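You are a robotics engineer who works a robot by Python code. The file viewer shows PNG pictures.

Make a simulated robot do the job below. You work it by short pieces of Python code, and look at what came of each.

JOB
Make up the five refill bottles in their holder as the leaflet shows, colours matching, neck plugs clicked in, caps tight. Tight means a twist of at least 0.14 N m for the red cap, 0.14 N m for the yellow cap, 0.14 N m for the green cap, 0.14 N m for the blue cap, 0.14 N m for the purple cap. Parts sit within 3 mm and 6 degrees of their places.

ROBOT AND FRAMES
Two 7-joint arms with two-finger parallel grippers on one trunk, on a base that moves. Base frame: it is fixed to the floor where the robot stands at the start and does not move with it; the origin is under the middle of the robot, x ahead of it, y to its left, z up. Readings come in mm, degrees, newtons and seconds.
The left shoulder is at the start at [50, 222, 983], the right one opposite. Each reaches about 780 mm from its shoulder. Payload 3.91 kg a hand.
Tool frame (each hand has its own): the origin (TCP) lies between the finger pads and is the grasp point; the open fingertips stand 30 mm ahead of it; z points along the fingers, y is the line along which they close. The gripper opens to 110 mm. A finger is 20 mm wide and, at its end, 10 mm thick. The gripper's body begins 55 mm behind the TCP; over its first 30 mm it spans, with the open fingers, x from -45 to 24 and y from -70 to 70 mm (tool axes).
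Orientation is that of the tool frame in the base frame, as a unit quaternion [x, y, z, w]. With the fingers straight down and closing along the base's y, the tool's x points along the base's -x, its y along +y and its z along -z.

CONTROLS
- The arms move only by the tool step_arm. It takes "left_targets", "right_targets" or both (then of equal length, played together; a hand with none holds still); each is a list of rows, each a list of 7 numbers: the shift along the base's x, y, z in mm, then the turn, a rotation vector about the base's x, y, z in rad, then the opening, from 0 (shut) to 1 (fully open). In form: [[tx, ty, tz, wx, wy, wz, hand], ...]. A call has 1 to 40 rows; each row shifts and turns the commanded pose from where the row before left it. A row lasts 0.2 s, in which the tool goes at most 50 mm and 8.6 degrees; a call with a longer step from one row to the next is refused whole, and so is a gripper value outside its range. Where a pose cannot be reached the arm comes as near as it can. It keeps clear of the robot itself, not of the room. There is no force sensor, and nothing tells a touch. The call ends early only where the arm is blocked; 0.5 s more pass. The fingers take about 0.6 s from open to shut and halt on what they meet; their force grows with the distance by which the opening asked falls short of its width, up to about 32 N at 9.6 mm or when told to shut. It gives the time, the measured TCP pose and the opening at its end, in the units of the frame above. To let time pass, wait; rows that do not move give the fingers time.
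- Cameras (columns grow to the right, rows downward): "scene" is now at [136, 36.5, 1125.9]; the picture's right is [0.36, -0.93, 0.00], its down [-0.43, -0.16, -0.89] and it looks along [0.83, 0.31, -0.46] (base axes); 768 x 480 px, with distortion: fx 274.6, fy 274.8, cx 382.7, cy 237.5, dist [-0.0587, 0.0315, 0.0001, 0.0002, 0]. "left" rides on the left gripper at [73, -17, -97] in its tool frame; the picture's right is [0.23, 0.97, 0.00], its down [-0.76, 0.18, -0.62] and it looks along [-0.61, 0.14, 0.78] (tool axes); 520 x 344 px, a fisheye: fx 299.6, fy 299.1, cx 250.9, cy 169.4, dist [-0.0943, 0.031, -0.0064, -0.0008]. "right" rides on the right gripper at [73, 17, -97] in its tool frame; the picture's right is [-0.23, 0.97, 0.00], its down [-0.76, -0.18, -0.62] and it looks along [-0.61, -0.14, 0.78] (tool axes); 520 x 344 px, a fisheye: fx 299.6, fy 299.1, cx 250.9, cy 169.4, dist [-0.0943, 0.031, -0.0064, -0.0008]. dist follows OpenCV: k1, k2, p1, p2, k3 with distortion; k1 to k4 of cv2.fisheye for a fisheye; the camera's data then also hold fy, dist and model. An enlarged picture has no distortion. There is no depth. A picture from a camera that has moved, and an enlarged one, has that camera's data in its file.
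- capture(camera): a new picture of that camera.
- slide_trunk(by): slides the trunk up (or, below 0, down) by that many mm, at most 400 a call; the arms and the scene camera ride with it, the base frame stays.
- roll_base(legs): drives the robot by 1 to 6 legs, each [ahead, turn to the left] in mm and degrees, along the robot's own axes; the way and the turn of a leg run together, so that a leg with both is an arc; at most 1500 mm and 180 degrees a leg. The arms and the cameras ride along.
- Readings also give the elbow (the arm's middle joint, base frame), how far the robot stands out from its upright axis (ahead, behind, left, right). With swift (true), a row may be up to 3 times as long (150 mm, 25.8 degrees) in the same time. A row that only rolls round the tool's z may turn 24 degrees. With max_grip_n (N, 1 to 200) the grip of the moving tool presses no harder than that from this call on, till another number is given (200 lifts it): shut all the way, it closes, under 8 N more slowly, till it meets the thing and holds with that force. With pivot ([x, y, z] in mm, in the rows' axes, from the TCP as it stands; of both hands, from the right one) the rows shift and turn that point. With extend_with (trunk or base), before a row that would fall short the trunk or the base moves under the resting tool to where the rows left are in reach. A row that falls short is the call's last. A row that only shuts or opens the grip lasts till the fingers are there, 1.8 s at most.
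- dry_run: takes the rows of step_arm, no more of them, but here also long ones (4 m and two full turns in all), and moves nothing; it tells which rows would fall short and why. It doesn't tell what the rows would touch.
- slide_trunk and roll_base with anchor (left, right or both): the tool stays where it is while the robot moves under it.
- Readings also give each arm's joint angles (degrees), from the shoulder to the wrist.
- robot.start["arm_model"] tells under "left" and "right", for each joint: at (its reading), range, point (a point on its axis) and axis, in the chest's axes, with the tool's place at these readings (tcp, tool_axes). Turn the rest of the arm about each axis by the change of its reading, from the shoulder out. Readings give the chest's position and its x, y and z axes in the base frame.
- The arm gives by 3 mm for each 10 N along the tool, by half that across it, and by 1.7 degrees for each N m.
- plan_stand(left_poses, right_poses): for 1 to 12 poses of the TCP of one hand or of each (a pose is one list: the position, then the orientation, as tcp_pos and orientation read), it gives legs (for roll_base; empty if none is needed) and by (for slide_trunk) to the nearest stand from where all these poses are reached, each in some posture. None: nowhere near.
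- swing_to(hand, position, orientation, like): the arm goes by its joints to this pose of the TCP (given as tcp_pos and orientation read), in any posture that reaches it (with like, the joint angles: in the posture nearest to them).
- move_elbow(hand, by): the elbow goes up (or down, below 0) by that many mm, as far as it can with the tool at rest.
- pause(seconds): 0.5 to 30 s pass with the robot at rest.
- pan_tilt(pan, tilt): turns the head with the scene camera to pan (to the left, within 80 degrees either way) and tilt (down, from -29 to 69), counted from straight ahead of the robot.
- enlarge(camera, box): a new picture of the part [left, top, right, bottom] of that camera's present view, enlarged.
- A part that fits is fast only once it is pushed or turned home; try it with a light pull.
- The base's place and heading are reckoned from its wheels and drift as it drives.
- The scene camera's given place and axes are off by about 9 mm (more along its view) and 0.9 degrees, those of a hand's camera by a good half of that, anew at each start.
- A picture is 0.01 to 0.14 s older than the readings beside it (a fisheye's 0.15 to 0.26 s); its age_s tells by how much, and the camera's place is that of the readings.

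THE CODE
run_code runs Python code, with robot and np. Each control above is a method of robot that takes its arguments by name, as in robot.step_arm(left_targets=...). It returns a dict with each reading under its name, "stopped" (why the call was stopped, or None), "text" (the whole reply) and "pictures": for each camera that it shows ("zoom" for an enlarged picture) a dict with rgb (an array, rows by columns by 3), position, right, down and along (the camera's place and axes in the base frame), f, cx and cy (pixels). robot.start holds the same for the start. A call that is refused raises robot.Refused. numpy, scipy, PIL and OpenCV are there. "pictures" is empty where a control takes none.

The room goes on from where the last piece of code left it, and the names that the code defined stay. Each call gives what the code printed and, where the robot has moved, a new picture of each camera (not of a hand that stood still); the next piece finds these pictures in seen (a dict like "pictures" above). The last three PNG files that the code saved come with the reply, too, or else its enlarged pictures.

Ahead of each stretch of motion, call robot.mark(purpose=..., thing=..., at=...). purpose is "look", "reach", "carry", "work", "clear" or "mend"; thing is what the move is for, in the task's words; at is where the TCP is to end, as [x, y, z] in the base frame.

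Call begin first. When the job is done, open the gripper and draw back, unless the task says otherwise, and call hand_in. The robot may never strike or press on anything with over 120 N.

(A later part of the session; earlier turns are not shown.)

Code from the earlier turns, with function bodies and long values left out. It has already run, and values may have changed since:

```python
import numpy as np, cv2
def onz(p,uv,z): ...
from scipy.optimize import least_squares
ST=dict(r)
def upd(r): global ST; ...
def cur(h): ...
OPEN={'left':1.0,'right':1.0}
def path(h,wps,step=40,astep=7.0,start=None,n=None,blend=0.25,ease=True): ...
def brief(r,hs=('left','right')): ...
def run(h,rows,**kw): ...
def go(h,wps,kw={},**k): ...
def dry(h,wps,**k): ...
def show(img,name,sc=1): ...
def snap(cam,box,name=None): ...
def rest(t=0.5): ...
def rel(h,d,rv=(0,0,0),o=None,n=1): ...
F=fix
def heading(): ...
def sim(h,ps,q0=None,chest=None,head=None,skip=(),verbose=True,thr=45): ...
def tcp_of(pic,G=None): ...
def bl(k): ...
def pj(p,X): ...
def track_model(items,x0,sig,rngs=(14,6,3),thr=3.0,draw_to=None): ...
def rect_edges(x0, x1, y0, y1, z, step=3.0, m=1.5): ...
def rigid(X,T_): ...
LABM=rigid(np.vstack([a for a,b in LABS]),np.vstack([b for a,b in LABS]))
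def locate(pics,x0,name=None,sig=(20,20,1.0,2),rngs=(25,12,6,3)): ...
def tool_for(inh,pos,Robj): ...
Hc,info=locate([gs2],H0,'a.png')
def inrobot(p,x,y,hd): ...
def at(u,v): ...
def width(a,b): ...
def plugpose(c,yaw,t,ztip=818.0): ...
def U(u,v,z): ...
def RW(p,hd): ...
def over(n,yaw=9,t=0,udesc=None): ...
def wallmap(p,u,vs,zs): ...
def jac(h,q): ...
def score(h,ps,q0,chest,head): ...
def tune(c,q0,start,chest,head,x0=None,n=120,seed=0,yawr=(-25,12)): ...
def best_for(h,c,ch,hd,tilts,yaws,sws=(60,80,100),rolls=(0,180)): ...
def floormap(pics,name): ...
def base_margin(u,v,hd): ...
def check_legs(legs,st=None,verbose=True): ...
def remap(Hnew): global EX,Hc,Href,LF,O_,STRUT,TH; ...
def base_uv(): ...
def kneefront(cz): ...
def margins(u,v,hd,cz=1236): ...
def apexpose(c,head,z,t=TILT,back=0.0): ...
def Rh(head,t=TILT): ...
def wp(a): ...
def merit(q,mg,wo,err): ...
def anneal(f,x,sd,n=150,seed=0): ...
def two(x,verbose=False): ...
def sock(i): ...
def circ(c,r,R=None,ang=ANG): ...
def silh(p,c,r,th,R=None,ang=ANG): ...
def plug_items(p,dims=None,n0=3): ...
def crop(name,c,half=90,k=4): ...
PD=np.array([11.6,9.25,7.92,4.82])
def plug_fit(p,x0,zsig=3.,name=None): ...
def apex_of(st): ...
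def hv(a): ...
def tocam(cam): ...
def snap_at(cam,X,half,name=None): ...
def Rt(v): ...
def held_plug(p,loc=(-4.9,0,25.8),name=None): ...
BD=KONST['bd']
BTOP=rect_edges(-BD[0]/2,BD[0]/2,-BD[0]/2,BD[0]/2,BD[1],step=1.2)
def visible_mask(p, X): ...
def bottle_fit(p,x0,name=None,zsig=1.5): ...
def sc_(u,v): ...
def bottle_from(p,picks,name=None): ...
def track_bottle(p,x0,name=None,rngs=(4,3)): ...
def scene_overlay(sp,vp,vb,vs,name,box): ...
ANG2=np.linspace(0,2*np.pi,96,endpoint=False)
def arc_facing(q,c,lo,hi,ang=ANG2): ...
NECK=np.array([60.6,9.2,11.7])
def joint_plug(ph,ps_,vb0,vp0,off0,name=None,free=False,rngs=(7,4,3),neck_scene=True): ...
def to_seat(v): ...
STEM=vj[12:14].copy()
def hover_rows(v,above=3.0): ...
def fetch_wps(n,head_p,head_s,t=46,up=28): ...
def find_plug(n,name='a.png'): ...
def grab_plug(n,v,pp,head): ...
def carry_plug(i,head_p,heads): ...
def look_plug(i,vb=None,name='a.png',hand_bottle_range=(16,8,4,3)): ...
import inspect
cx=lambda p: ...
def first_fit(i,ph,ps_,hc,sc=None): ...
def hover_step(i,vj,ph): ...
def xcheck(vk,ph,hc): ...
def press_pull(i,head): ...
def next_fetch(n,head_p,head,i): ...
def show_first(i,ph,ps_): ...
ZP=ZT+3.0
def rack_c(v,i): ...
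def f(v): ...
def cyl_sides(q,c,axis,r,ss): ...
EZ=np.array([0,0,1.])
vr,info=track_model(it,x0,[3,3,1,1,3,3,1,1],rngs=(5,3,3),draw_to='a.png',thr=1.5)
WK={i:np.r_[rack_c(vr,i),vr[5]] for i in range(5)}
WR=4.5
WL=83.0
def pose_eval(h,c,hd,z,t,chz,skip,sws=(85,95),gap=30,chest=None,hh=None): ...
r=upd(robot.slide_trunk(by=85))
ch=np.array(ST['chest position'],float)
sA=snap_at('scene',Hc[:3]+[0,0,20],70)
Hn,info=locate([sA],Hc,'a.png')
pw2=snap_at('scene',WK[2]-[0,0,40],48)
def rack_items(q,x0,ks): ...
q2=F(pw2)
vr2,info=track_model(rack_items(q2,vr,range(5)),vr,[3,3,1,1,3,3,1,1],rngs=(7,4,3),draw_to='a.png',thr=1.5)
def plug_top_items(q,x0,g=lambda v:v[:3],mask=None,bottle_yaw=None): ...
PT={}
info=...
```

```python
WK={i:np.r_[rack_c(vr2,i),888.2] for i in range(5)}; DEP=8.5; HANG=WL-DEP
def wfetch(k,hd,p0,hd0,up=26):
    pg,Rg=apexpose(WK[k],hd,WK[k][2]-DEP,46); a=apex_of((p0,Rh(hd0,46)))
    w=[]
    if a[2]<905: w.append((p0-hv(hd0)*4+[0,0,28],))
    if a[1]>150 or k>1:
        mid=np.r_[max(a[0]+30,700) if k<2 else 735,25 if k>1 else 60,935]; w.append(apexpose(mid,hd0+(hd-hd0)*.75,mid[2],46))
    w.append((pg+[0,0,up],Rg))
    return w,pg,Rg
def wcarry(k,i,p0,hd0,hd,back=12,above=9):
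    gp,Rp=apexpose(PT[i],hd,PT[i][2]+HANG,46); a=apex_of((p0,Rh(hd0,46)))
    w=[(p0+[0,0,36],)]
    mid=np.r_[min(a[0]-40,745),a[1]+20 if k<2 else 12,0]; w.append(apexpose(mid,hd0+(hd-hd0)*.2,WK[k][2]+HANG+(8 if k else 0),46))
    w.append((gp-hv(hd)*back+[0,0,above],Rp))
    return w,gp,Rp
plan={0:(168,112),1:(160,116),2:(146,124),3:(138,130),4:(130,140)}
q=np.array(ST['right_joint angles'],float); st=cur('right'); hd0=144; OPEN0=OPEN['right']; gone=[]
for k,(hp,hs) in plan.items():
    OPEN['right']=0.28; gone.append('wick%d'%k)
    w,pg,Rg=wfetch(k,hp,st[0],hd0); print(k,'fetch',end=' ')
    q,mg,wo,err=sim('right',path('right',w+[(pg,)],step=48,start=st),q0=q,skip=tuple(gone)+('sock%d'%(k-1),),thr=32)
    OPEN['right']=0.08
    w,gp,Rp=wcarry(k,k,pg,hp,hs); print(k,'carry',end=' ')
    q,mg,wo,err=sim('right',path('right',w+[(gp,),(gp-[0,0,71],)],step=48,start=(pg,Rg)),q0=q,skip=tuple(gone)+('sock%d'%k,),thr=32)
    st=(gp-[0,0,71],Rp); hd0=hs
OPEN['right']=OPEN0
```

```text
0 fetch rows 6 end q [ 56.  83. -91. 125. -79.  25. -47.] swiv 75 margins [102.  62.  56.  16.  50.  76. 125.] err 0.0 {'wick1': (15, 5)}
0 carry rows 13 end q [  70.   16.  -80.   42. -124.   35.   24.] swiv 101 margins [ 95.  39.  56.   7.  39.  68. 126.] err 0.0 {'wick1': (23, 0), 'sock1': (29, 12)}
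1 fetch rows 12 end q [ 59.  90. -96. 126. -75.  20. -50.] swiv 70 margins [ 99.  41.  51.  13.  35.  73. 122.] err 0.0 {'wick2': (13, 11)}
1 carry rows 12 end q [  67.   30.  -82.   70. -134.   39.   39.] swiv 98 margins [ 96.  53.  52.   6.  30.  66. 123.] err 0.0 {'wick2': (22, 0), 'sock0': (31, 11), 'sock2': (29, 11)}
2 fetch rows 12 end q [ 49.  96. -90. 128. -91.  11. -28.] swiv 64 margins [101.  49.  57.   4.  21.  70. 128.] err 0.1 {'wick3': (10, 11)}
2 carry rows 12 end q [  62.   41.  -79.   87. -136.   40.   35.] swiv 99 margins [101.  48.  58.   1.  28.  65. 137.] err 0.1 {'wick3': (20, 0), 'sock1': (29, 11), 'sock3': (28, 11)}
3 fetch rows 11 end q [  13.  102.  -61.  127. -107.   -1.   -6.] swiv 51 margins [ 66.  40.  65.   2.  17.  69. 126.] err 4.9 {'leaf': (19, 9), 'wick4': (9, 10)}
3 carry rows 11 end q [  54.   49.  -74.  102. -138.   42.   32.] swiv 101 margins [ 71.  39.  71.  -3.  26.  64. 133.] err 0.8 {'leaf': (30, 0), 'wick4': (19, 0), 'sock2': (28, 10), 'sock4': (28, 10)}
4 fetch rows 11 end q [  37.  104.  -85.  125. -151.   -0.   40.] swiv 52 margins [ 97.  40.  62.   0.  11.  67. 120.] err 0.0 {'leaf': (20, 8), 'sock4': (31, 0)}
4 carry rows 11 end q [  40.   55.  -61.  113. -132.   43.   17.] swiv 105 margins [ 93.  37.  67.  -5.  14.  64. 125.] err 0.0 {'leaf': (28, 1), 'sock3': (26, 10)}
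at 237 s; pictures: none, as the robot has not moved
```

```python
def wcarry(k,i,p0,hd0,hd,back=12,above=9):
    gp,Rp=apexpose(PT[i],hd,PT[i][2]+HANG,46); a=apex_of((p0,Rh(hd0,46)))
    w=[(p0+[0,0,36],)]
    if k<2: w.append(apexpose(np.r_[a[0]-45,a[1]+45,0],hd0,WK[k][2]+HANG+(8 if k else 0),46))
    else: w.append(apexpose(np.r_[765,18,0],hd0+(hd-hd0)*.5,WK[k][2]+HANG+8,46))
    w.append((gp-hv(hd)*back+[0,0,above],Rp))
    return w,gp,Rp
def simplan(plan,backs):
    q=np.array(ST['right_joint angles'],float); st=cur('right'); hd0=144; OPEN0=OPEN['right']; gone=[]; b0=0
    for k,(hp,hs) in plan.items():
        OPEN['right']=0.28; gone.append('wick%d'%k); c_=ch-hv(heading())*backs[k]; st=(st[0]-hv(heading())*(backs[k]-b0)+([0,0,50] if backs[k]!=b0 else 0),st[1]); b0=backs[k]
        w,pg,Rg=wfetch(k,hp,st[0],hd0); print(k,'fetch',end=' ')
        q,mg,wo,err=sim('right',path('right',w+[(pg,)],step=48,start=st),q0=q,chest=c_,skip=tuple(gone)+('sock%d'%(k-1),),thr=36)
        OPEN['right']=0.08
        w,gp,Rp=wcarry(k,k,pg,hp,hs); print(k,'carry',end=' ')
        q,mg,wo,err=sim('right',path('right',w+[(gp,),(gp-[0,0,71],)],step=48,start=(pg,Rg)),q0=q,chest=c_,skip=tuple(gone)+('sock%d'%k,),thr=32)
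        st=(gp-[0,0,71],Rp); hd0=hs
    OPEN['right']=OPEN0
simplan({0:(164,112),1:(156,116),2:(124,124),3:(116,128),4:(112,134)},[0,0,85,85,85])
simplan({0:(164,112),1:(130,116),2:(124,124),3:(116,128),4:(112,134)},[0,55,55,55,55])
```

```text
0 fetch rows 6 end q [ 56.  84. -93. 127. -88.  22. -37.] swiv 75 margins [102.  62.  54.  15.  50.  75. 135.] err 0.0 {'wick1': (14, 5)}
0 carry rows 14 end q [  70.   17.  -81.   42. -123.   34.   25.] swiv 100 margins [ 94.  40.  55.  13.  40.  69. 136.] err 0.0 {'wick1': (22, 0), 'sock1': (29, 13)}
1 fetch rows 12 end q [ 60.  90. -98. 128. -86.  17. -37.] swiv 69 margins [ 98.  41.  49.  11.  33.  73. 135.] err 0.1 {'wick2': (12, 11)}
1 carry rows 12 end q [  68.   31.  -84.   70. -134.   38.   40.] swiv 96 margins [ 95.  54.  50.  12.  30.  67. 132.] err 0.0 {'wick2': (21, 0), 'sock0': (31, 11), 'sock2': (29, 11)}
2 fetch rows 9 end q [  55.   83.  -89.  125. -154.   27.   53.] swiv 75 margins [ 97.  58.  58.  13.  10.  64. 115.] err 0.0 {'wick3': (5, 8)}
2 carry rows 12 end q [  70.   27.  -84.   58. -114.   33.   14.] swiv 96 margins [ 94.  50.  58.  11.  13.  67. 121.] err 0.0 {'wick3': (17, 0), 'sock1': (29, 11), 'sock3': (28, 11)}
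3 fetch rows 11 end q [  52.   87.  -87.  125. -160.   28.   62.] swiv 73 margins [ 99.  51.  60.  12.   4.  61. 110.] err 0.0 {'leaf': (29, 9), 'wick4': (3, 10), 'sock1': (34, 0), 'sock3': (33, 0)}
3 carry rows 11 end q [  66.   38.  -82.   79. -124.   35.   23.] swiv 96 margins [ 98.  58.  60.   9.   8.  64. 112.] err 0.0 {'wick4': (17, 0), 'sock2': (28, 10), 'sock4': (28, 10)}
4 fetch rows 11 end q [  48.   90.  -84.  122. -159.   24.   64.] swiv 69 margins [103.  55.  63.  12.   5.  58. 108.] err 0.0 {'leaf': (25, 8), 'sock2': (32, 0), 'sock4': (32, 0)}
4 carry rows 11 end q [  60.   47.  -78.   95. -127.   37.   22.] swiv 98 margins [103.  54.  64.  10.   8.  65. 111.] err 0.0 {'leaf': (30, 1), 'sock3': (27, 10)}
0 fetch rows 6 end q [ 56.  84. -93. 127. -88.  22. -37.] swiv 75 margins [102.  62.  54.  15.  50.  75. 135.] err 0.0 {'wick1': (14, 5)}
0 carry rows 14 end q [  70.   17.  -81.   42. -123.   34.   25.] swiv 100 margins [ 94.  40.  55.  13.  40.  69. 136.] err 0.0 {'wick1': (22, 0), 'sock1': (29, 13)}
1 fetch rows 10 end q [  52.   82.  -90.  131. -159.   29.   53.] swiv 76 margins [ 96.  46.  57.  11.   5.  63. 117.] err 0.2 {'wick2': (7, 9)}
1 carry rows 12 end q [  70.   19.  -82.   46. -119.   33.   19.] swiv 99 margins [ 94.  42.  58.   9.   8.  67. 121.] err 0.0 {'wick2': (18, 0), 'sock0': (31, 11), 'sock2': (29, 11)}
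2 fetch rows 12 end q [  51.   87.  -89.  130. -163.   27.   59.] swiv 72 margins [ 98.  43.  58.   8.   1.  62. 112.] err 0.0 {'wick3': (5, 11), 'sock2': (35, 0)}
2 carry rows 12 end q [  67.   33.  -82.   70. -124.   35.   23.] swiv 97 margins [ 97.  56.  58.   5.   5.  65. 115.] err 0.0 {'wick3': (17, 0), 'sock1': (29, 11), 'sock3': (28, 11)}
3 fetch rows 11 end q [  46.   91.  -86.  129. -168.   27.   69.] swiv 69 margins [101.  54.  61.   7.  -4.  58. 103.] err 0.0 {'leaf': (29, 9), 'wick4': (3, 10), 'sock1': (34, 0), 'sock3': (33, 0)}
3 carry rows 11 end q [  61.   42.  -77.   88. -131.   39.   28.] swiv 100 margins [103.  54.  62.   3.  -1.  63. 105.] err 0.0 {'wick4': (17, 0), 'sock2': (28, 10), 'sock4': (28, 10)}
4 fetch rows 11 end q [  41.   95.  -81.  127. -170.   23.   74.] swiv 64 margins [107.  50.  66.   6.  -6.  55.  98.] err 0.0 {'leaf': (25, 8), 'sock2': (32, 0), 'sock4': (32, 0)}
4 carry rows 11 end q [  51.   49.  -70.  102. -133.   41.   24.] swiv 103 margins [107.  49.  67.   4.  -3.  63. 101.] err 0.0 {'leaf': (30, 1), 'sock3': (27, 10)}
at 237 s; pictures: none, as the robot has not moved
```

```python
k=0; hp=165
w,pg,Rg=wfetch(k,hp,cur('right')[0],144)
print(dry('right',w+[(pg,)],step=48))
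robot.mark(purpose='reach',thing='wick',at=list(map(float,pg)))
go('right',w,step=48); rest()
wh=snap_at('right',WK[k]-[0,0,20],60); ws_=snap_at('scene',WK[k]+[15,0,-20],42)
print(pj(F(wh),WK[k]),pj(F(ws_),WK[k]))
show(np.hstack([wh['rgb'],np.pad(ws_['rgb'],((0,40),(0,0),(0,0)))]),'a.png')
```

```text
every row is in reach
every row is in reach
right [764.6, -5.0, 935.0] [0.122, 0.911, 0.054, -0.39] gap 31.2 q [56.6, 86.4, -87.7, 130.4, -85.2, 25.6, -36.9] elb [1112.2, -194.8, 1180.1]
t 238.2 chest [616.9, -367.3, 1201.0] stopped None
[[236.97 239.5 ]] [[352.74 201.98]]
at 239 s; pictures: scene, right, a.png
```

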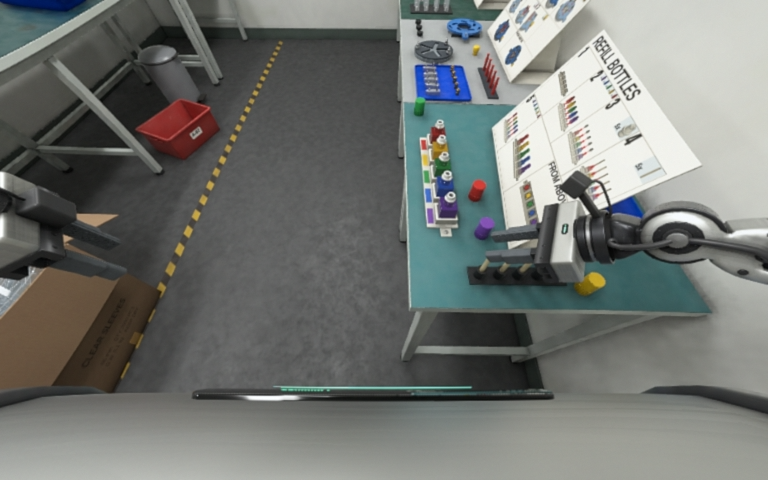

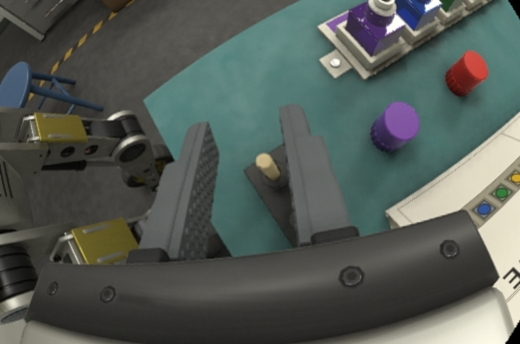

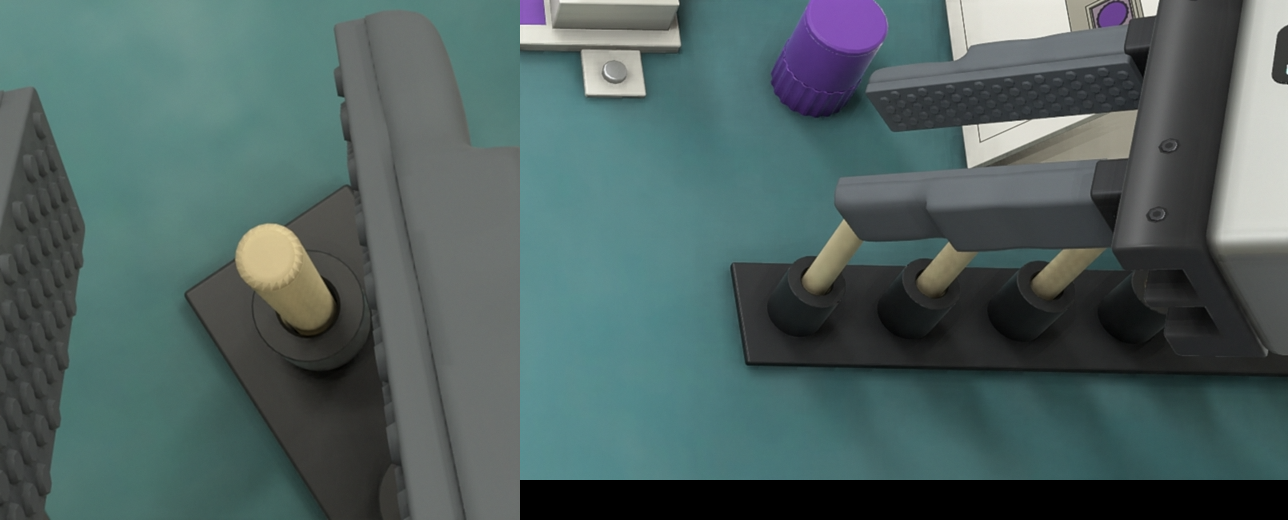

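```python
def finger_mask(q,X,h='right',st=None,gap=None,m=1.5):
    """False where the fingers or the gripper body hide X from the camera q"""
    st=cur(h) if st is None else st; g=(ST[h+'_finger_gap'] if gap is None else gap)/2
    o=st[1].inv().apply(q['position']-st[0]); P1=st[1].inv().apply(X-st[0]); d=o-P1; d/=np.linalg.norm(d,axis=1)[:,None]
    P=P1[:,None]+d[:,None]*np.arange(1,190,1.5)[None,:,None]; x,y,z=P[...,0],np.abs(P[...,1]),P[...,2]
    hit=(np.abs(x)<10+m)&(y>g-m)&(y<g+np.where(z>8,10,15)+m)&(z<30+m)&(z>-56)
    if q.get('cam')=='scene': hit|=(z<-50)&(z>-200)&(x>-48)&(x<30)&(y<64)
    return ~hit.any(1)
def rod_mask(q,X,a,b,r):
    d=q['position']-X; d/=np.linalg.norm(d,axis=1)[:,None]
    S=a+(b-a)*np.linspace(0,1,60)[:,None]; V_=S[None]-X[:,None]; t=(V_*d[:,None]).sum(2)
    dist=np.linalg.norm(V_-np.maximum(t,0)[...,None]*d[:,None],axis=2); return dist.min(1)>r
def masked(fn,x0,mk):
    ok=mk(fn(x0)[0]); return (lambda v: tuple(a[ok] for a in fn(v))),ok.sum()
def mk_items(specs,x0):
    its=[]
    for q,kind,fn,mk in specs:
        f_,n_=masked(fn,x0,mk)
        if n_>1: its.append((q,kind,f_,None))
    return its
def find_wick(p,k,top_px=None,name='a.png',sig_z=1.5):
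    q=F(p); st=tcp_of(p)
    if top_px is None:
        a=p['rgb'].astype(float); m=((a[...,0]>a[...,2]*1.25)&(a[...,0]>a[...,1]*1.02))*a[...,0]
        r_=WR/np.linalg.norm(WK[k]-q['position'])*p['f']; yy,xx=np.mgrid[-int(r_)-1:int(r_)+2,-int(r_)-1:int(r_)+2]; K=(np.hypot(xx,yy)<r_*.95)*1.; sc_=cv2.filter2D(m,-1,K/K.sum())
        c=pj(q,WK[k])[0]; Y,X=np.mgrid[:m.shape[0],:m.shape[1]]; sc_[np.hypot(X-c[0],Y-c[1])>r_*2.5]=-9; y,x=np.unravel_index(np.argmax(sc_),sc_.shape); top_px=(x,y)
    x0=np.r_[onz(q,top_px,WK[k][2]),0,0,WR]; fm=lambda X: finger_mask(q,X,st=st); ax=lambda v: Rt(v[3:5])[:,2]
    rm=lambda X: fm(X)&rod_mask(q,X,x0[:3],x0[:3]-[0,0,58],WR+1)
    specs=[(q,'chroma',lambda v,a=arc_facing(q,x0[:3],60,180): circ(v[:3]-ax(v)*.8,v[5]-.05,Rt(v[3:5]),a),fm),
           (q,'chroma',lambda v: cyl_sides(q,v[:3],ax(v),v[5],-np.arange(4,56,2.)),fm),
           (q,'lum',lambda v: circ(v[:3]-ax(v)*58.1,9.9,None,ANG2),rm)]
    v,info=track_model(mk_items(specs,x0),x0,[5,5,sig_z,.3,.3,.02],rngs=(9,5,3),draw_to=name,thr=1.2); print('wick',k,v,info,'expected',WK[k]); return v
v=find_wick(wh,0,sig_z=5)
qs_=F(ws_); cs=[onz(qs_,u_,ZP) for u_ in ((211.5,264),(227.5,362))]; qh_=F(wh); chh=[onz(qh_,u_,ZP) for u_ in ((347,185),(186,293))]
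print(cs,chh,np.linalg.norm(cs[0]-cs[1]),np.linalg.norm(chh[0]-chh[1]))
print('tcp',cur('right')[0],tcp_of(wh)[0],pg+[0,0,26])
```

```text
wick 0 [754.06   1.54 881.16   0.    -0.34   4.72] n=160 inl=153 rms=0.20 expected [751.69  -0.91 888.2 ]
[array([728.95,  14.31, 804.9 ]), array([735.04, -23.83, 804.9 ])] [array([733.54,  17.98, 804.9 ]), array([739.35, -19.98, 804.9 ])] 38.62156950833466 38.40924868696414
tcp [764.4  -4.5 935. ] [764.92  -3.41 933.6 ] [765.82  -4.7  933.73]
at 239 s; pictures: a.png
```

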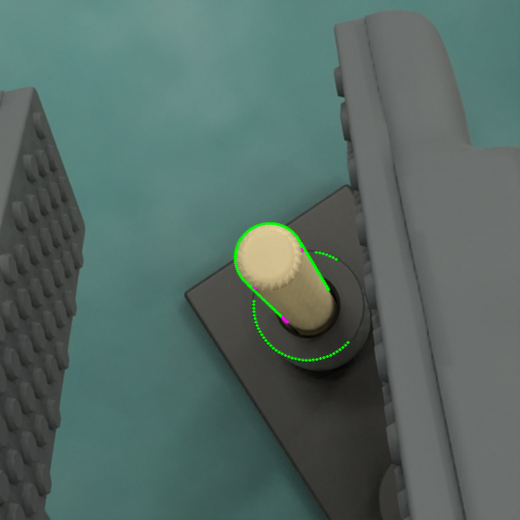

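```python
def find_wick(p,k,top_px=None,name='a.png',z=887.8,near=None):
    q=F(p); st=tcp_of(p); near=WK[k] if near is None else near
    if top_px is None:
        a=p['rgb'].astype(float); m=((a[...,0]>a[...,2]*1.25)&(a[...,0]>a[...,1]*1.02))*a[...,0]
        r_=WR/np.linalg.norm(near-q['position'])*p['f']; yy,xx=np.mgrid[-int(r_)-1:int(r_)+2,-int(r_)-1:int(r_)+2]; K=(np.hypot(xx,yy)<r_*.95)*1.; sc_=cv2.filter2D(m,-1,K/K.sum())
        c=pj(q,near)[0]; Y,X=np.mgrid[:m.shape[0],:m.shape[1]]; sc_[np.hypot(X-c[0],Y-c[1])>r_*2.5]=-9; y,x=np.unravel_index(np.argmax(sc_),sc_.shape); top_px=(x,y)
    c0=onz(q,top_px,z); x0=np.r_[c0[:2],0,0,WR,9.6]; fm=lambda X: finger_mask(q,X,st=st); ax=lambda v: Rt(v[2:4])[:,2]; C=lambda v: np.r_[v[:2],z]
    rm=lambda X: fm(X)&rod_mask(q,X,c0,c0-[0,0,58],WR+1)
    specs=[(q,'chroma',lambda v,a=arc_facing(q,c0,60,180): circ(C(v)-ax(v)*.8,v[4]-.05,Rt(v[2:4]),a),fm),
           (q,'chroma',lambda v: cyl_sides(q,C(v),ax(v),v[4],-np.arange(4,56,2.)),fm),
           (q,'lum',lambda v: circ(C(v)-ax(v)*58.1,v[5],None,ANG2),rm)]
    v,info=track_model(mk_items(specs,x0),x0,[5,5,1,1,.3,.4],rngs=(9,5,3),draw_to=name,thr=1.2); print('wick',k,v,info,'expected',near); return C(v),v
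c,v=find_wick(wh,0)
st=tcp_of(wh); d=c-[0,0,DEP]-apex_of(st); print(d)
run('right',rel('right',d*[.8,.8,.45])+rel('right',d*[.2,.2,.38])+rel('right',d*[0,0,.17])); rest()
wh2=snap('right',[197,86,317,206]); c2,v2=find_wick(wh2,0,near=c,name='b.png'); print('left',c2-[0,0,DEP]-apex_of(tcp_of(wh2)))
ws_=snap_at('scene',WK[k]+[10,0,-10],30,'c.png')
```

```text
wick 0 [755.33   1.85  -0.08   0.     4.54   9.6 ] n=161 inl=155 rms=0.19 expected [751.69  -0.91 888.2 ]
[  4.68   1.36 -26.35]
right [769.7, -5.1, 909.0] [0.12, 0.912, 0.053, -0.389] gap 31.2 q [53.7, 84.5, -89.3, 126.8, -83.6, 22.6, -41.9] elb [1110.2, -190.4, 1170.2]
t 239.7 chest [616.9, -367.2, 1201.0] stopped None
wick 0 [754.5    1.78   0.05  -0.21   4.57   9.69] n=187 inl=180 rms=0.19 expected [755.33   1.85 887.8 ]
left [-0.69 -0.17 -1.78]
at 240 s; pictures: scene, right, a.png, b.png, c.png
```

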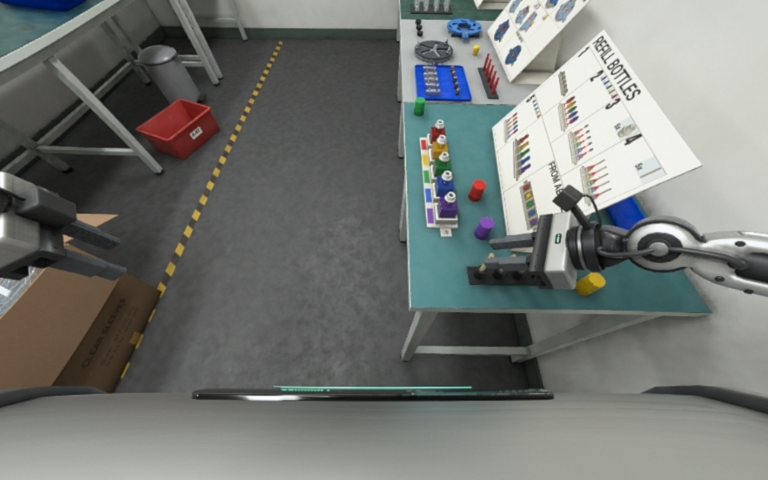

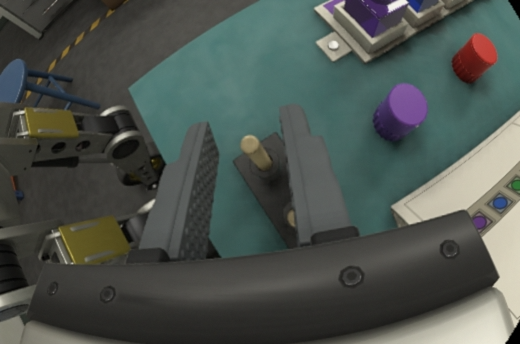

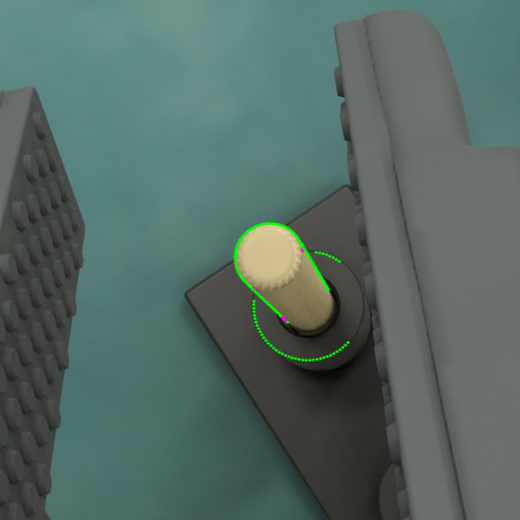

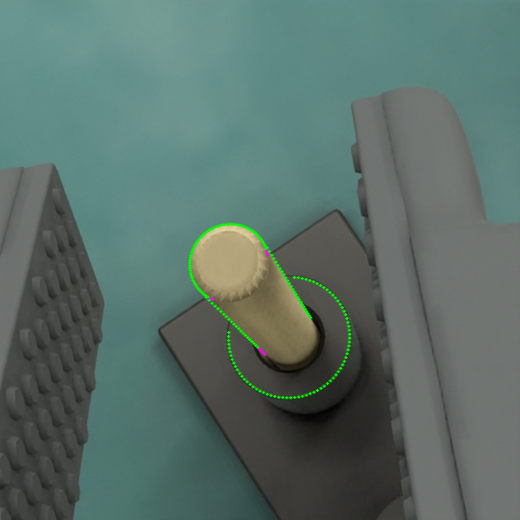

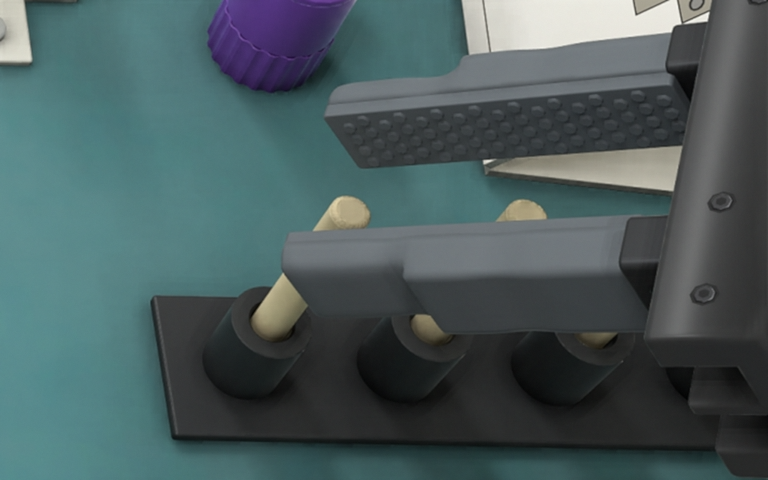

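```python
qs_=F(ws_); st=tcp_of(wh2); qh_=F(wh2); g=ST['right_finger_gap']/2
ysg=np.sign(st[1].apply([0,1,0])@hv(heading()))
pads=[st[0]+st[1].apply([x,ysg*g,30]) for x in (10,-10)]
dirh=(c2-qh_['position']); dirh/=np.linalg.norm(dirh)
def f(v):
    e=[pj(qs_,pads[0]-v[:3])[0]-(325,117),pj(qs_,pads[1]-v[:3])[0]-(360,167.5),pj(qs_,c2+dirh*v[3]-v[:3])[0]-(349.5,211)]
    return np.r_[np.concatenate(e),(v[:3]-[3.5,2.7,0])/3]
s=least_squares(f,[3,3,0,0]); print(s.x,np.round(s.fun,1)); ct=c2+dirh*s.x[3]; print(ct,'wick top - apex',ct-apex_of(st))
```

```text
[1.57 0.82 1.47 1.23] [-1.8 -1.5  1.6  1.3  0.2  0.2 -0.6 -0.6  0.5]
[754.18   1.7  886.61] wick top - apex [-1.   -0.25  5.54]
at 240 s; pictures: none, as the robot has not moved
```

```python
r=run('right',rel('right',(-0.8,-0.2,-2.6))+rel('right',(0,0,0),o=0.0),max_grip_n=20); rest()
wh3=snap('right',[197,86,317,206]); ws_=snap_at('scene',WK[k]+[10,0,-10],30)
show(np.hstack([wh3['rgb'],np.pad(ws_['rgb'],((0,40),(0,0),(0,0)))]),'a.png')
OPEN['right']=0.08
w,gp,Rp=wcarry(0,0,cur('right')[0],hp,112)
sim('right',path('right',w+[(gp,),(gp-[0,0,71],)],step=48),skip=('wick0','sock0'),thr=36); print(dry('right',w+[(gp,),(gp-[0,0,71],)],step=48))
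OPEN['right']=0.0
```

```text
right [768.2, -3.7, 905.6] [0.121, 0.912, 0.053, -0.389] gap 7.4 q [53.4, 84.0, -89.6, 126.6, -84.4, 22.2, -41.4] elb [1111.9, -190.8, 1168.3]
t 241.9 chest [616.9, -367.2, 1201.0] stopped None
rows 14 end q [  70.   16.  -79.   43. -124.   35.   24.] swiv 101 margins [ 95.  39.  58.  14.  39.  69. 132.] err 0.0 {'wick1': (19, 0), 'sock1': (29, 13)}
every row is in reach
every row is in reach
at 242 s; pictures: scene, right, a.png
```

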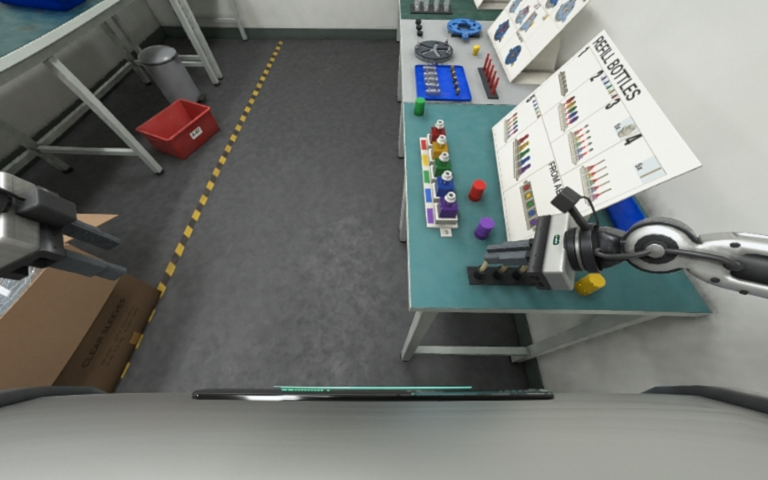

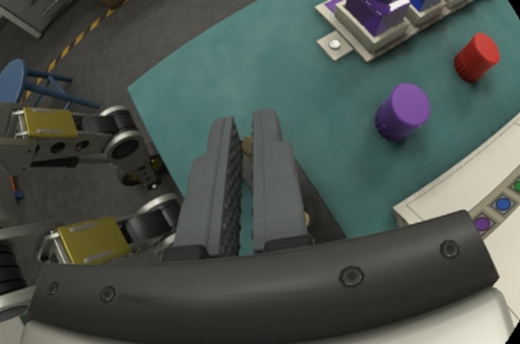

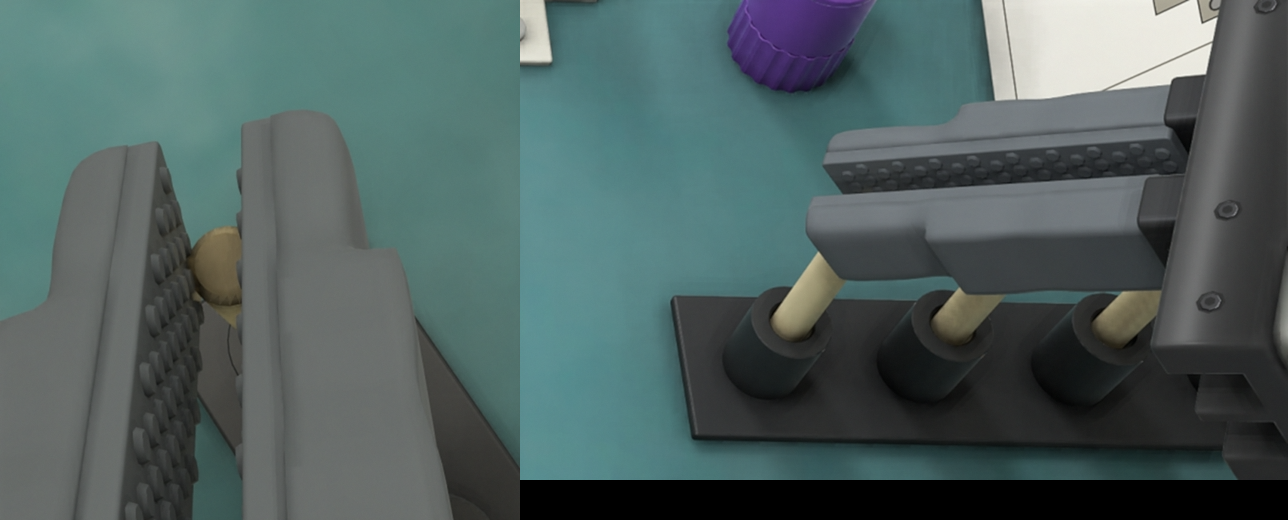

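```python
st_grip=tcp_of(wh3); sgrip=ws_
robot.mark(purpose='carry',thing='wick',at=list(map(float,gp-[0,0,71])))
go('right',w[:2],step=40); rest()
a=apex_of(cur('right')); s1_=snap_at('scene',a-[0,0,30],42,'a.png'); h1_=snap('right',[197,86,317,206],'b.png'); print(a,pj(F(s1_),a),pj(F(s1_),a-[0,0,HANG]))
```

```text
right [724.3, 40.8, 993.5] [0.119, 0.913, 0.048, -0.387] gap 7.4 q [68.8, 77.0, -83.5, 127.1, -84.9, 37.9, -23.9] elb [1093.6, -151.5, 1169.7]
t 243.8 chest [616.9, -367.3, 1201.2] stopped None
[710.14  44.24 965.2 ] [[408.56 179.45]] [[339.48 321.6 ]]
at 244 s; pictures: scene, right, a.png, b.png
```

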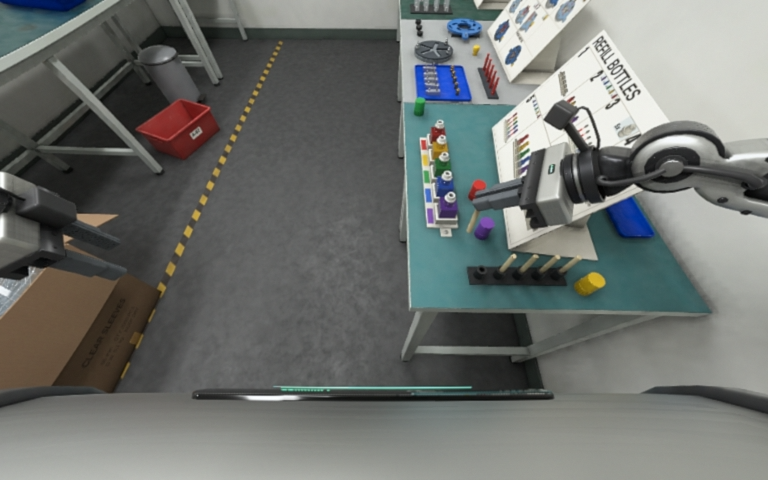

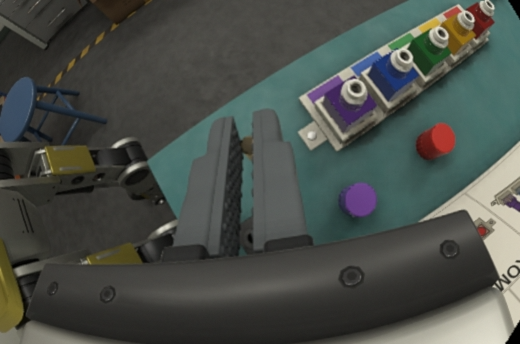

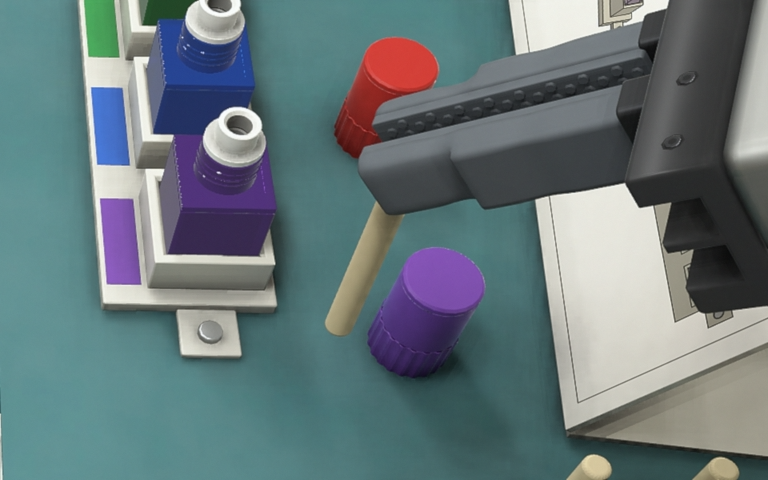

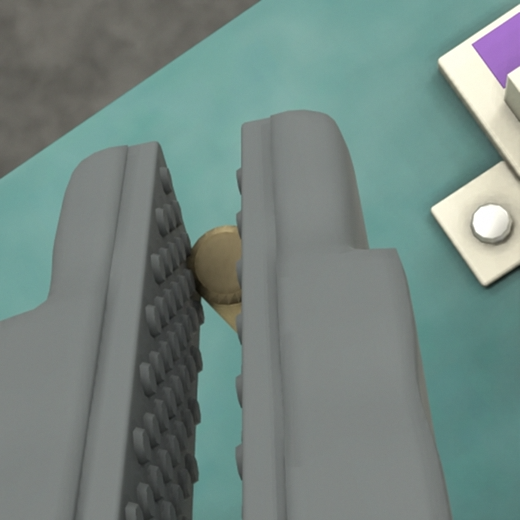

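```python
def wick_scene(ps,st,tip0=None,name=None,tilt_sig=(2,2),rngs=(9,5,3),z=None,extra=None):
    q=F(ps); a=apex_of(st); tip0=a-[0,0,HANG] if tip0 is None else tip0; x0=np.r_[tip0,0,0]; ax=lambda v: Rt(v[3:5])[:,2]
    fm=lambda X: finger_mask(q,X,st=st,m=3)
    specs=[(q,'chroma',lambda v: cyl_sides(q,v[:3],ax(v),WR+.05,np.arange(2,72,1.5)),fm),
           (q,'chroma',lambda v,a_=arc_facing(q,tip0,0,80): circ(v[:3]+ax(v)*.6,WR-.1,Rt(v[3:5]),a_),fm)]
    return track_model(mk_items(specs,x0),x0,np.r_[4,4,.1,tilt_sig],rngs=rngs,draw_to=name,thr=1.5)
v,info=wick_scene(s1_,tcp_of(h1_),name='a.png'); print(v,info,apex_of(tcp_of(h1_)))
p=snap('scene',[480,85,560,185],'b.png')
```

```text
[709.52  42.37 890.79  -0.49  -1.23] n=116 inl=116 rms=0.06 [709.74  44.81 965.29]
at 244 s; pictures: a.png, b.png
```

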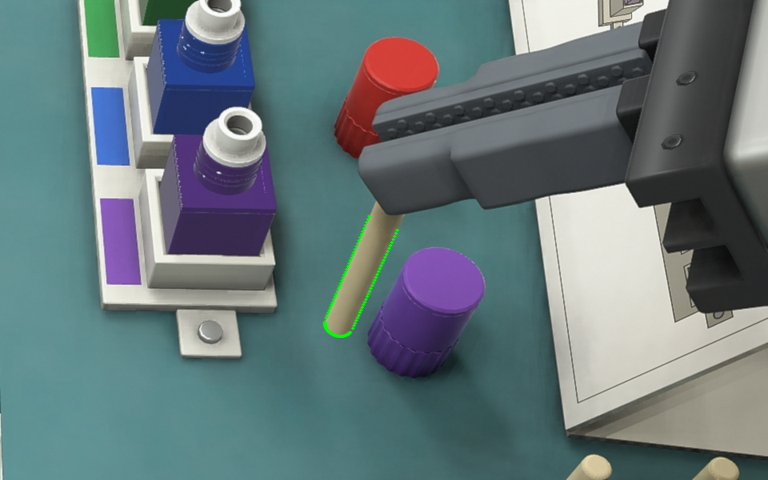

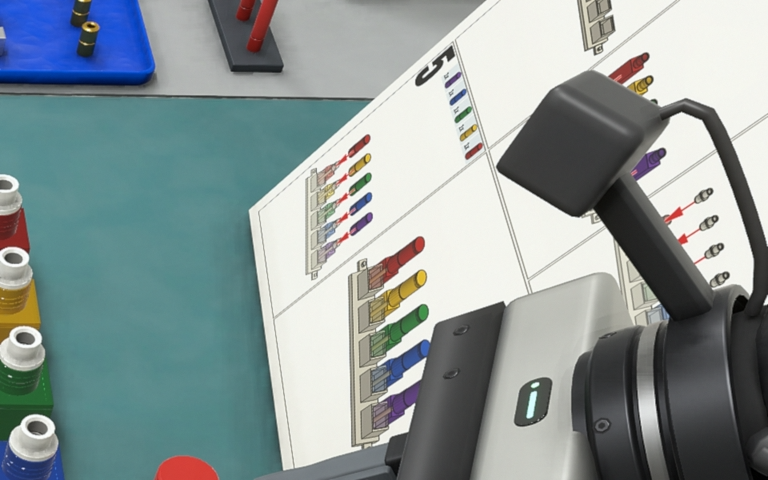

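```python
views=[(s1_,tcp_of(h1_),v[:3].copy())]
head=112; i=0
go('right',w[2:],step=48); rest()
def look_wick(i):
    return snap('right',[157,56,357,256]),snap_at('scene',PT[i]+[0,-6,30],40)
ph,ps_=look_wick(0)
a=apex_of(tcp_of(ph)); print(a,PT[0],pj(F(ps_),a-[0,0,HANG]),pj(F(ps_),PT[0]),pj(F(ph),PT[0]),pj(F(ph),a-[0,0,HANG]))
show(np.hstack([ph['rgb'],np.pad(ps_['rgb'],((0,40),(0,0),(0,0)))]),'a.png')
```

```text
right [647.7, 357.8, 988.1] [0.517, 0.762, 0.219, -0.322] gap 7.4 q [77.4, 23.7, -81.2, 57.6, -123.4, 45.2, 31.0] elb [882.2, 8.5, 1143.4]
t 246.7 chest [617.0, -366.9, 1199.5] stopped None
[641.53 372.07 960.96] [638.28 381.44 878.51] [[377.97 295.11]] [[368.54 297.47]] [[282.01 266.23]] [[283.08 292.95]]
at 247 s; pictures: scene, right, a.png
```

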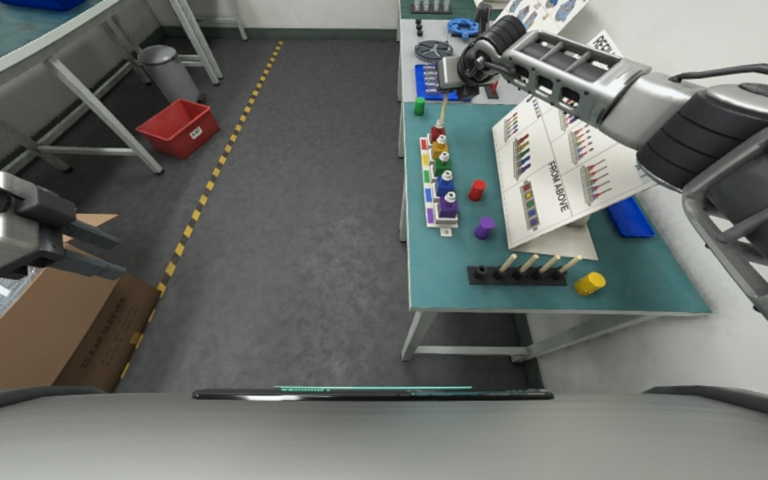

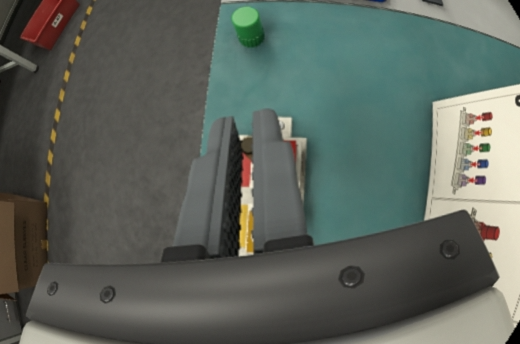

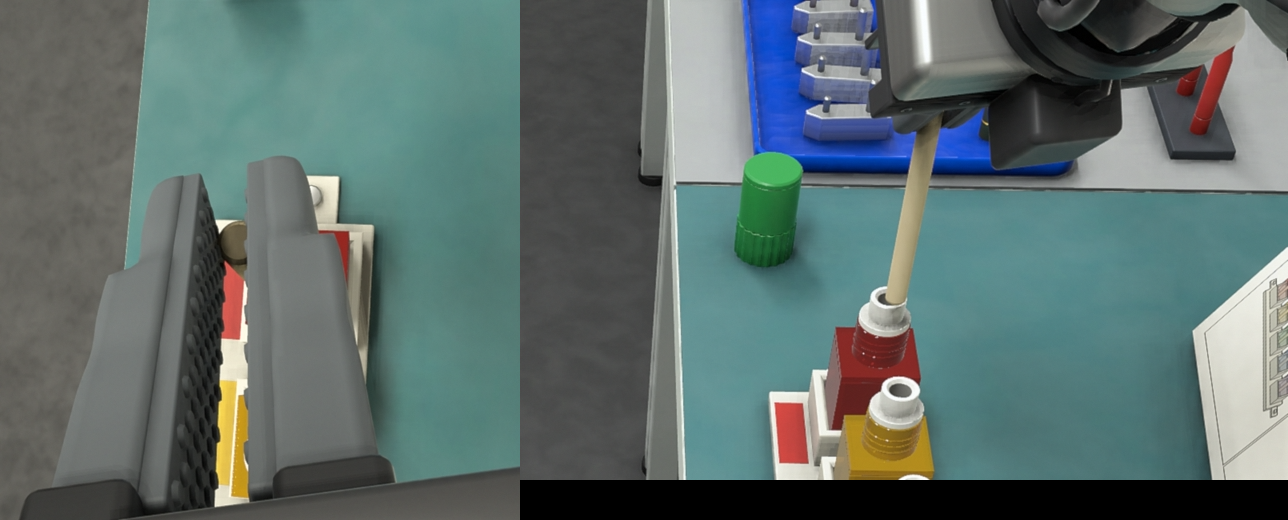

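```python
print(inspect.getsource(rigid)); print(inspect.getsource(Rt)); print(LABM, [a.shape for a in BTOP])
import dis
X_,T_=LABM(np.array([0,0,0,0.])); print(X_.shape,X_[:40:3])
ph2=snap('right',[205,115,325,235],'a.png')
```

```text
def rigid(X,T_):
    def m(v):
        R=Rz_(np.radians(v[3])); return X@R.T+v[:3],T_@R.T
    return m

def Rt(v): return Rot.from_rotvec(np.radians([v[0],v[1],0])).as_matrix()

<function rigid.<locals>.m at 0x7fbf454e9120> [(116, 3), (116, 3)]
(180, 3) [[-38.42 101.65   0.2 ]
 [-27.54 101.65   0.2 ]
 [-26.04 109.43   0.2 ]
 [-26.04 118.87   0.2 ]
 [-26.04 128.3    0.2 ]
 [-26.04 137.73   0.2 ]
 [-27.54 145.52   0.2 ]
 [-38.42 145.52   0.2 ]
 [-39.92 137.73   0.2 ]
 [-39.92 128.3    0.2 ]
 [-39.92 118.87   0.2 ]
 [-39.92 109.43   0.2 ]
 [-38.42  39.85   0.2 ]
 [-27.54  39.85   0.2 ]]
at 247 s; pictures: a.png
```

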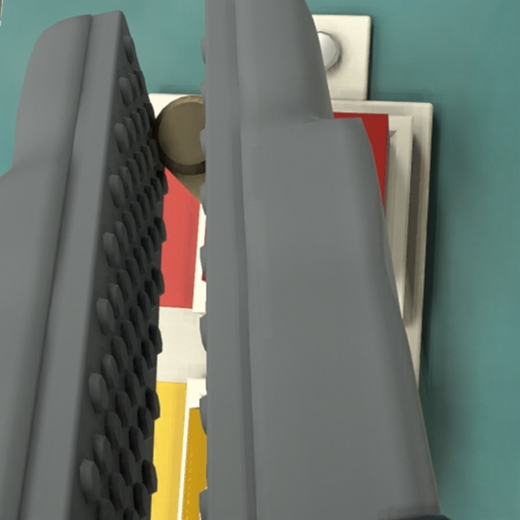

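```python
def fit_bottle_scene(i,p=None,x0=None,name=None,st=None):
    p=snap_at('scene',sock(i)+[0,0,55],24) if p is None else p; q=F(p); X,T_=BTOP
    oks=np.abs(X[:,0])>13.0; m=rigid(X[oks],T_[oks]); x0=np.r_[PT[i][:2],806.2,Hc[3]] if x0 is None else x0
    near=(X[oks][:,1]<-17.5); m=rigid(X[oks][~near],T_[oks][~near])
    return track_model([(q,'chroma',m,None)],x0,[2,2,.02,1.5],rngs=(7,4,3),draw_to=name,thr=2)
BS={}
for j in range(5):
    BS[j],info=fit_bottle_scene(j,name='b.png' if j==0 else None); print(j,BS[j],BS[j][:2]-PT[j][:2],info)
Hs,info=locate([snap_at('scene',Hc[:3]+[0,0,20],64)],Hn,sig=(3,3,.02,1),rngs=(6,3)); print(Hs,info)
def holder_items(p,off0,extra_mask=None,g=lambda v:v[:3],x0=None,plugs=True):
    q=F(p); st=tcp_of(p); x0=np.array(off0,float) if x0 is None else x0; a=apex_of(st); X,T_=BTOP
    def mk(P):
        uv=pj(q,P); h_,w_=p['rgb'].shape[:2]; ok=(uv[:,0]>4)&(uv[:,0]<w_-4)&(uv[:,1]>4)&(uv[:,1]<h_-4)
        L=st[1].inv().apply(P-st[0]); o=st[1].inv().apply(q['position']-st[0]); t=(-55-o[2])/(L[:,2]-o[2]); ok&=(o[0]+(L[:,0]-o[0])*t)>27
        ok&=finger_mask(q,P,h=p['cam'],st=st,m=1.0)
        if extra_mask: ok&=extra_mask(q,P)
        return ok
    sp=[]
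    XL,TL=LABM(Hs); XL=np.vstack([XL,XL+TL*1.5]); TL=np.vstack([TL,TL])
    def mkl(P):
        ok=mk(P)
        for j in range(5):
            c=BS[j][:3]+off0; ok&=rod_mask(q,P,c+[0,0,15],c+[0,0,45],20)
        return ok
    sp.append((q,'chroma',lambda v:(XL+g(v),TL),mkl))
    for j in range(5):
        P0,T0=rigid(X,T_)(BS[j]); nr=np.c_[T0[:,1],-T0[:,0],0*T0[:,0]]; c=BS[j][:3]+off0
        sp.append((q,'chroma',lambda v,P0=P0,T0=T0:(P0+g(v),T0),lambda P,nr=nr,c=c: mk(P)&(((q['position']-P)*nr).sum(1)<0)&rod_mask(q,P,c+[0,0,46],c+[0,0,66],13)))
        if plugs: sp.append((q,'chroma',lambda v,j=j,a_=arc_facing(q,PT[j],70,180): circ(PT[j]+g(v)-[0,0,PD[1]],PD[0]-.08,None,a_),lambda P,c=c: mk(P)&rod_mask(q,P,c+[0,0,70],c+[0,0,(84 if False else 72)],7.5)))
    return mk_items(sp,x0)
qh=F(ph2); c=rigid(bl((1,1,1))[None],np.zeros((1,3)))(BS[0])[0][0]; off0=onz(qh,(388.5,114),c[2]+1.5)-c; print(off0)
a=apex_of(tcp_of(ph2)); em=lambda q,P: rod_mask(q,P,a+[0,0,8],a-[0,0,HANG],5.5)
off,info=track_model(holder_items(ph2,off0,em),off0,[3,3,1.5],rngs=(7,4,3),draw_to='a.png',thr=2); print(off,info)
```

```text
0 [638.18 380.84 806.2    8.96] [-0.1 -0.6] n=63 inl=62 rms=0.25
1 [647.12 319.95 806.2    8.8 ] [-0.1   0.07] n=63 inl=59 rms=0.23
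2 [656.61 259.08 806.2    8.94] [-0.09 -0.03] n=63 inl=62 rms=0.24
3 [665.5  197.89 806.2    8.62] [-0.27 -0.01] n=62 inl=59 rms=0.26
4 [675.99 136.42 806.2    8.84] [-0.02  0.11] n=63 inl=60 rms=0.29
[656.19 257.91 805.71   8.81] n=180 inl=180 rms=0.34
[2.85 1.12 1.5 ]
[2.37 2.01 1.87] n=36 inl=31 rms=0.28
at 247 s; pictures: b.png, a.png
```

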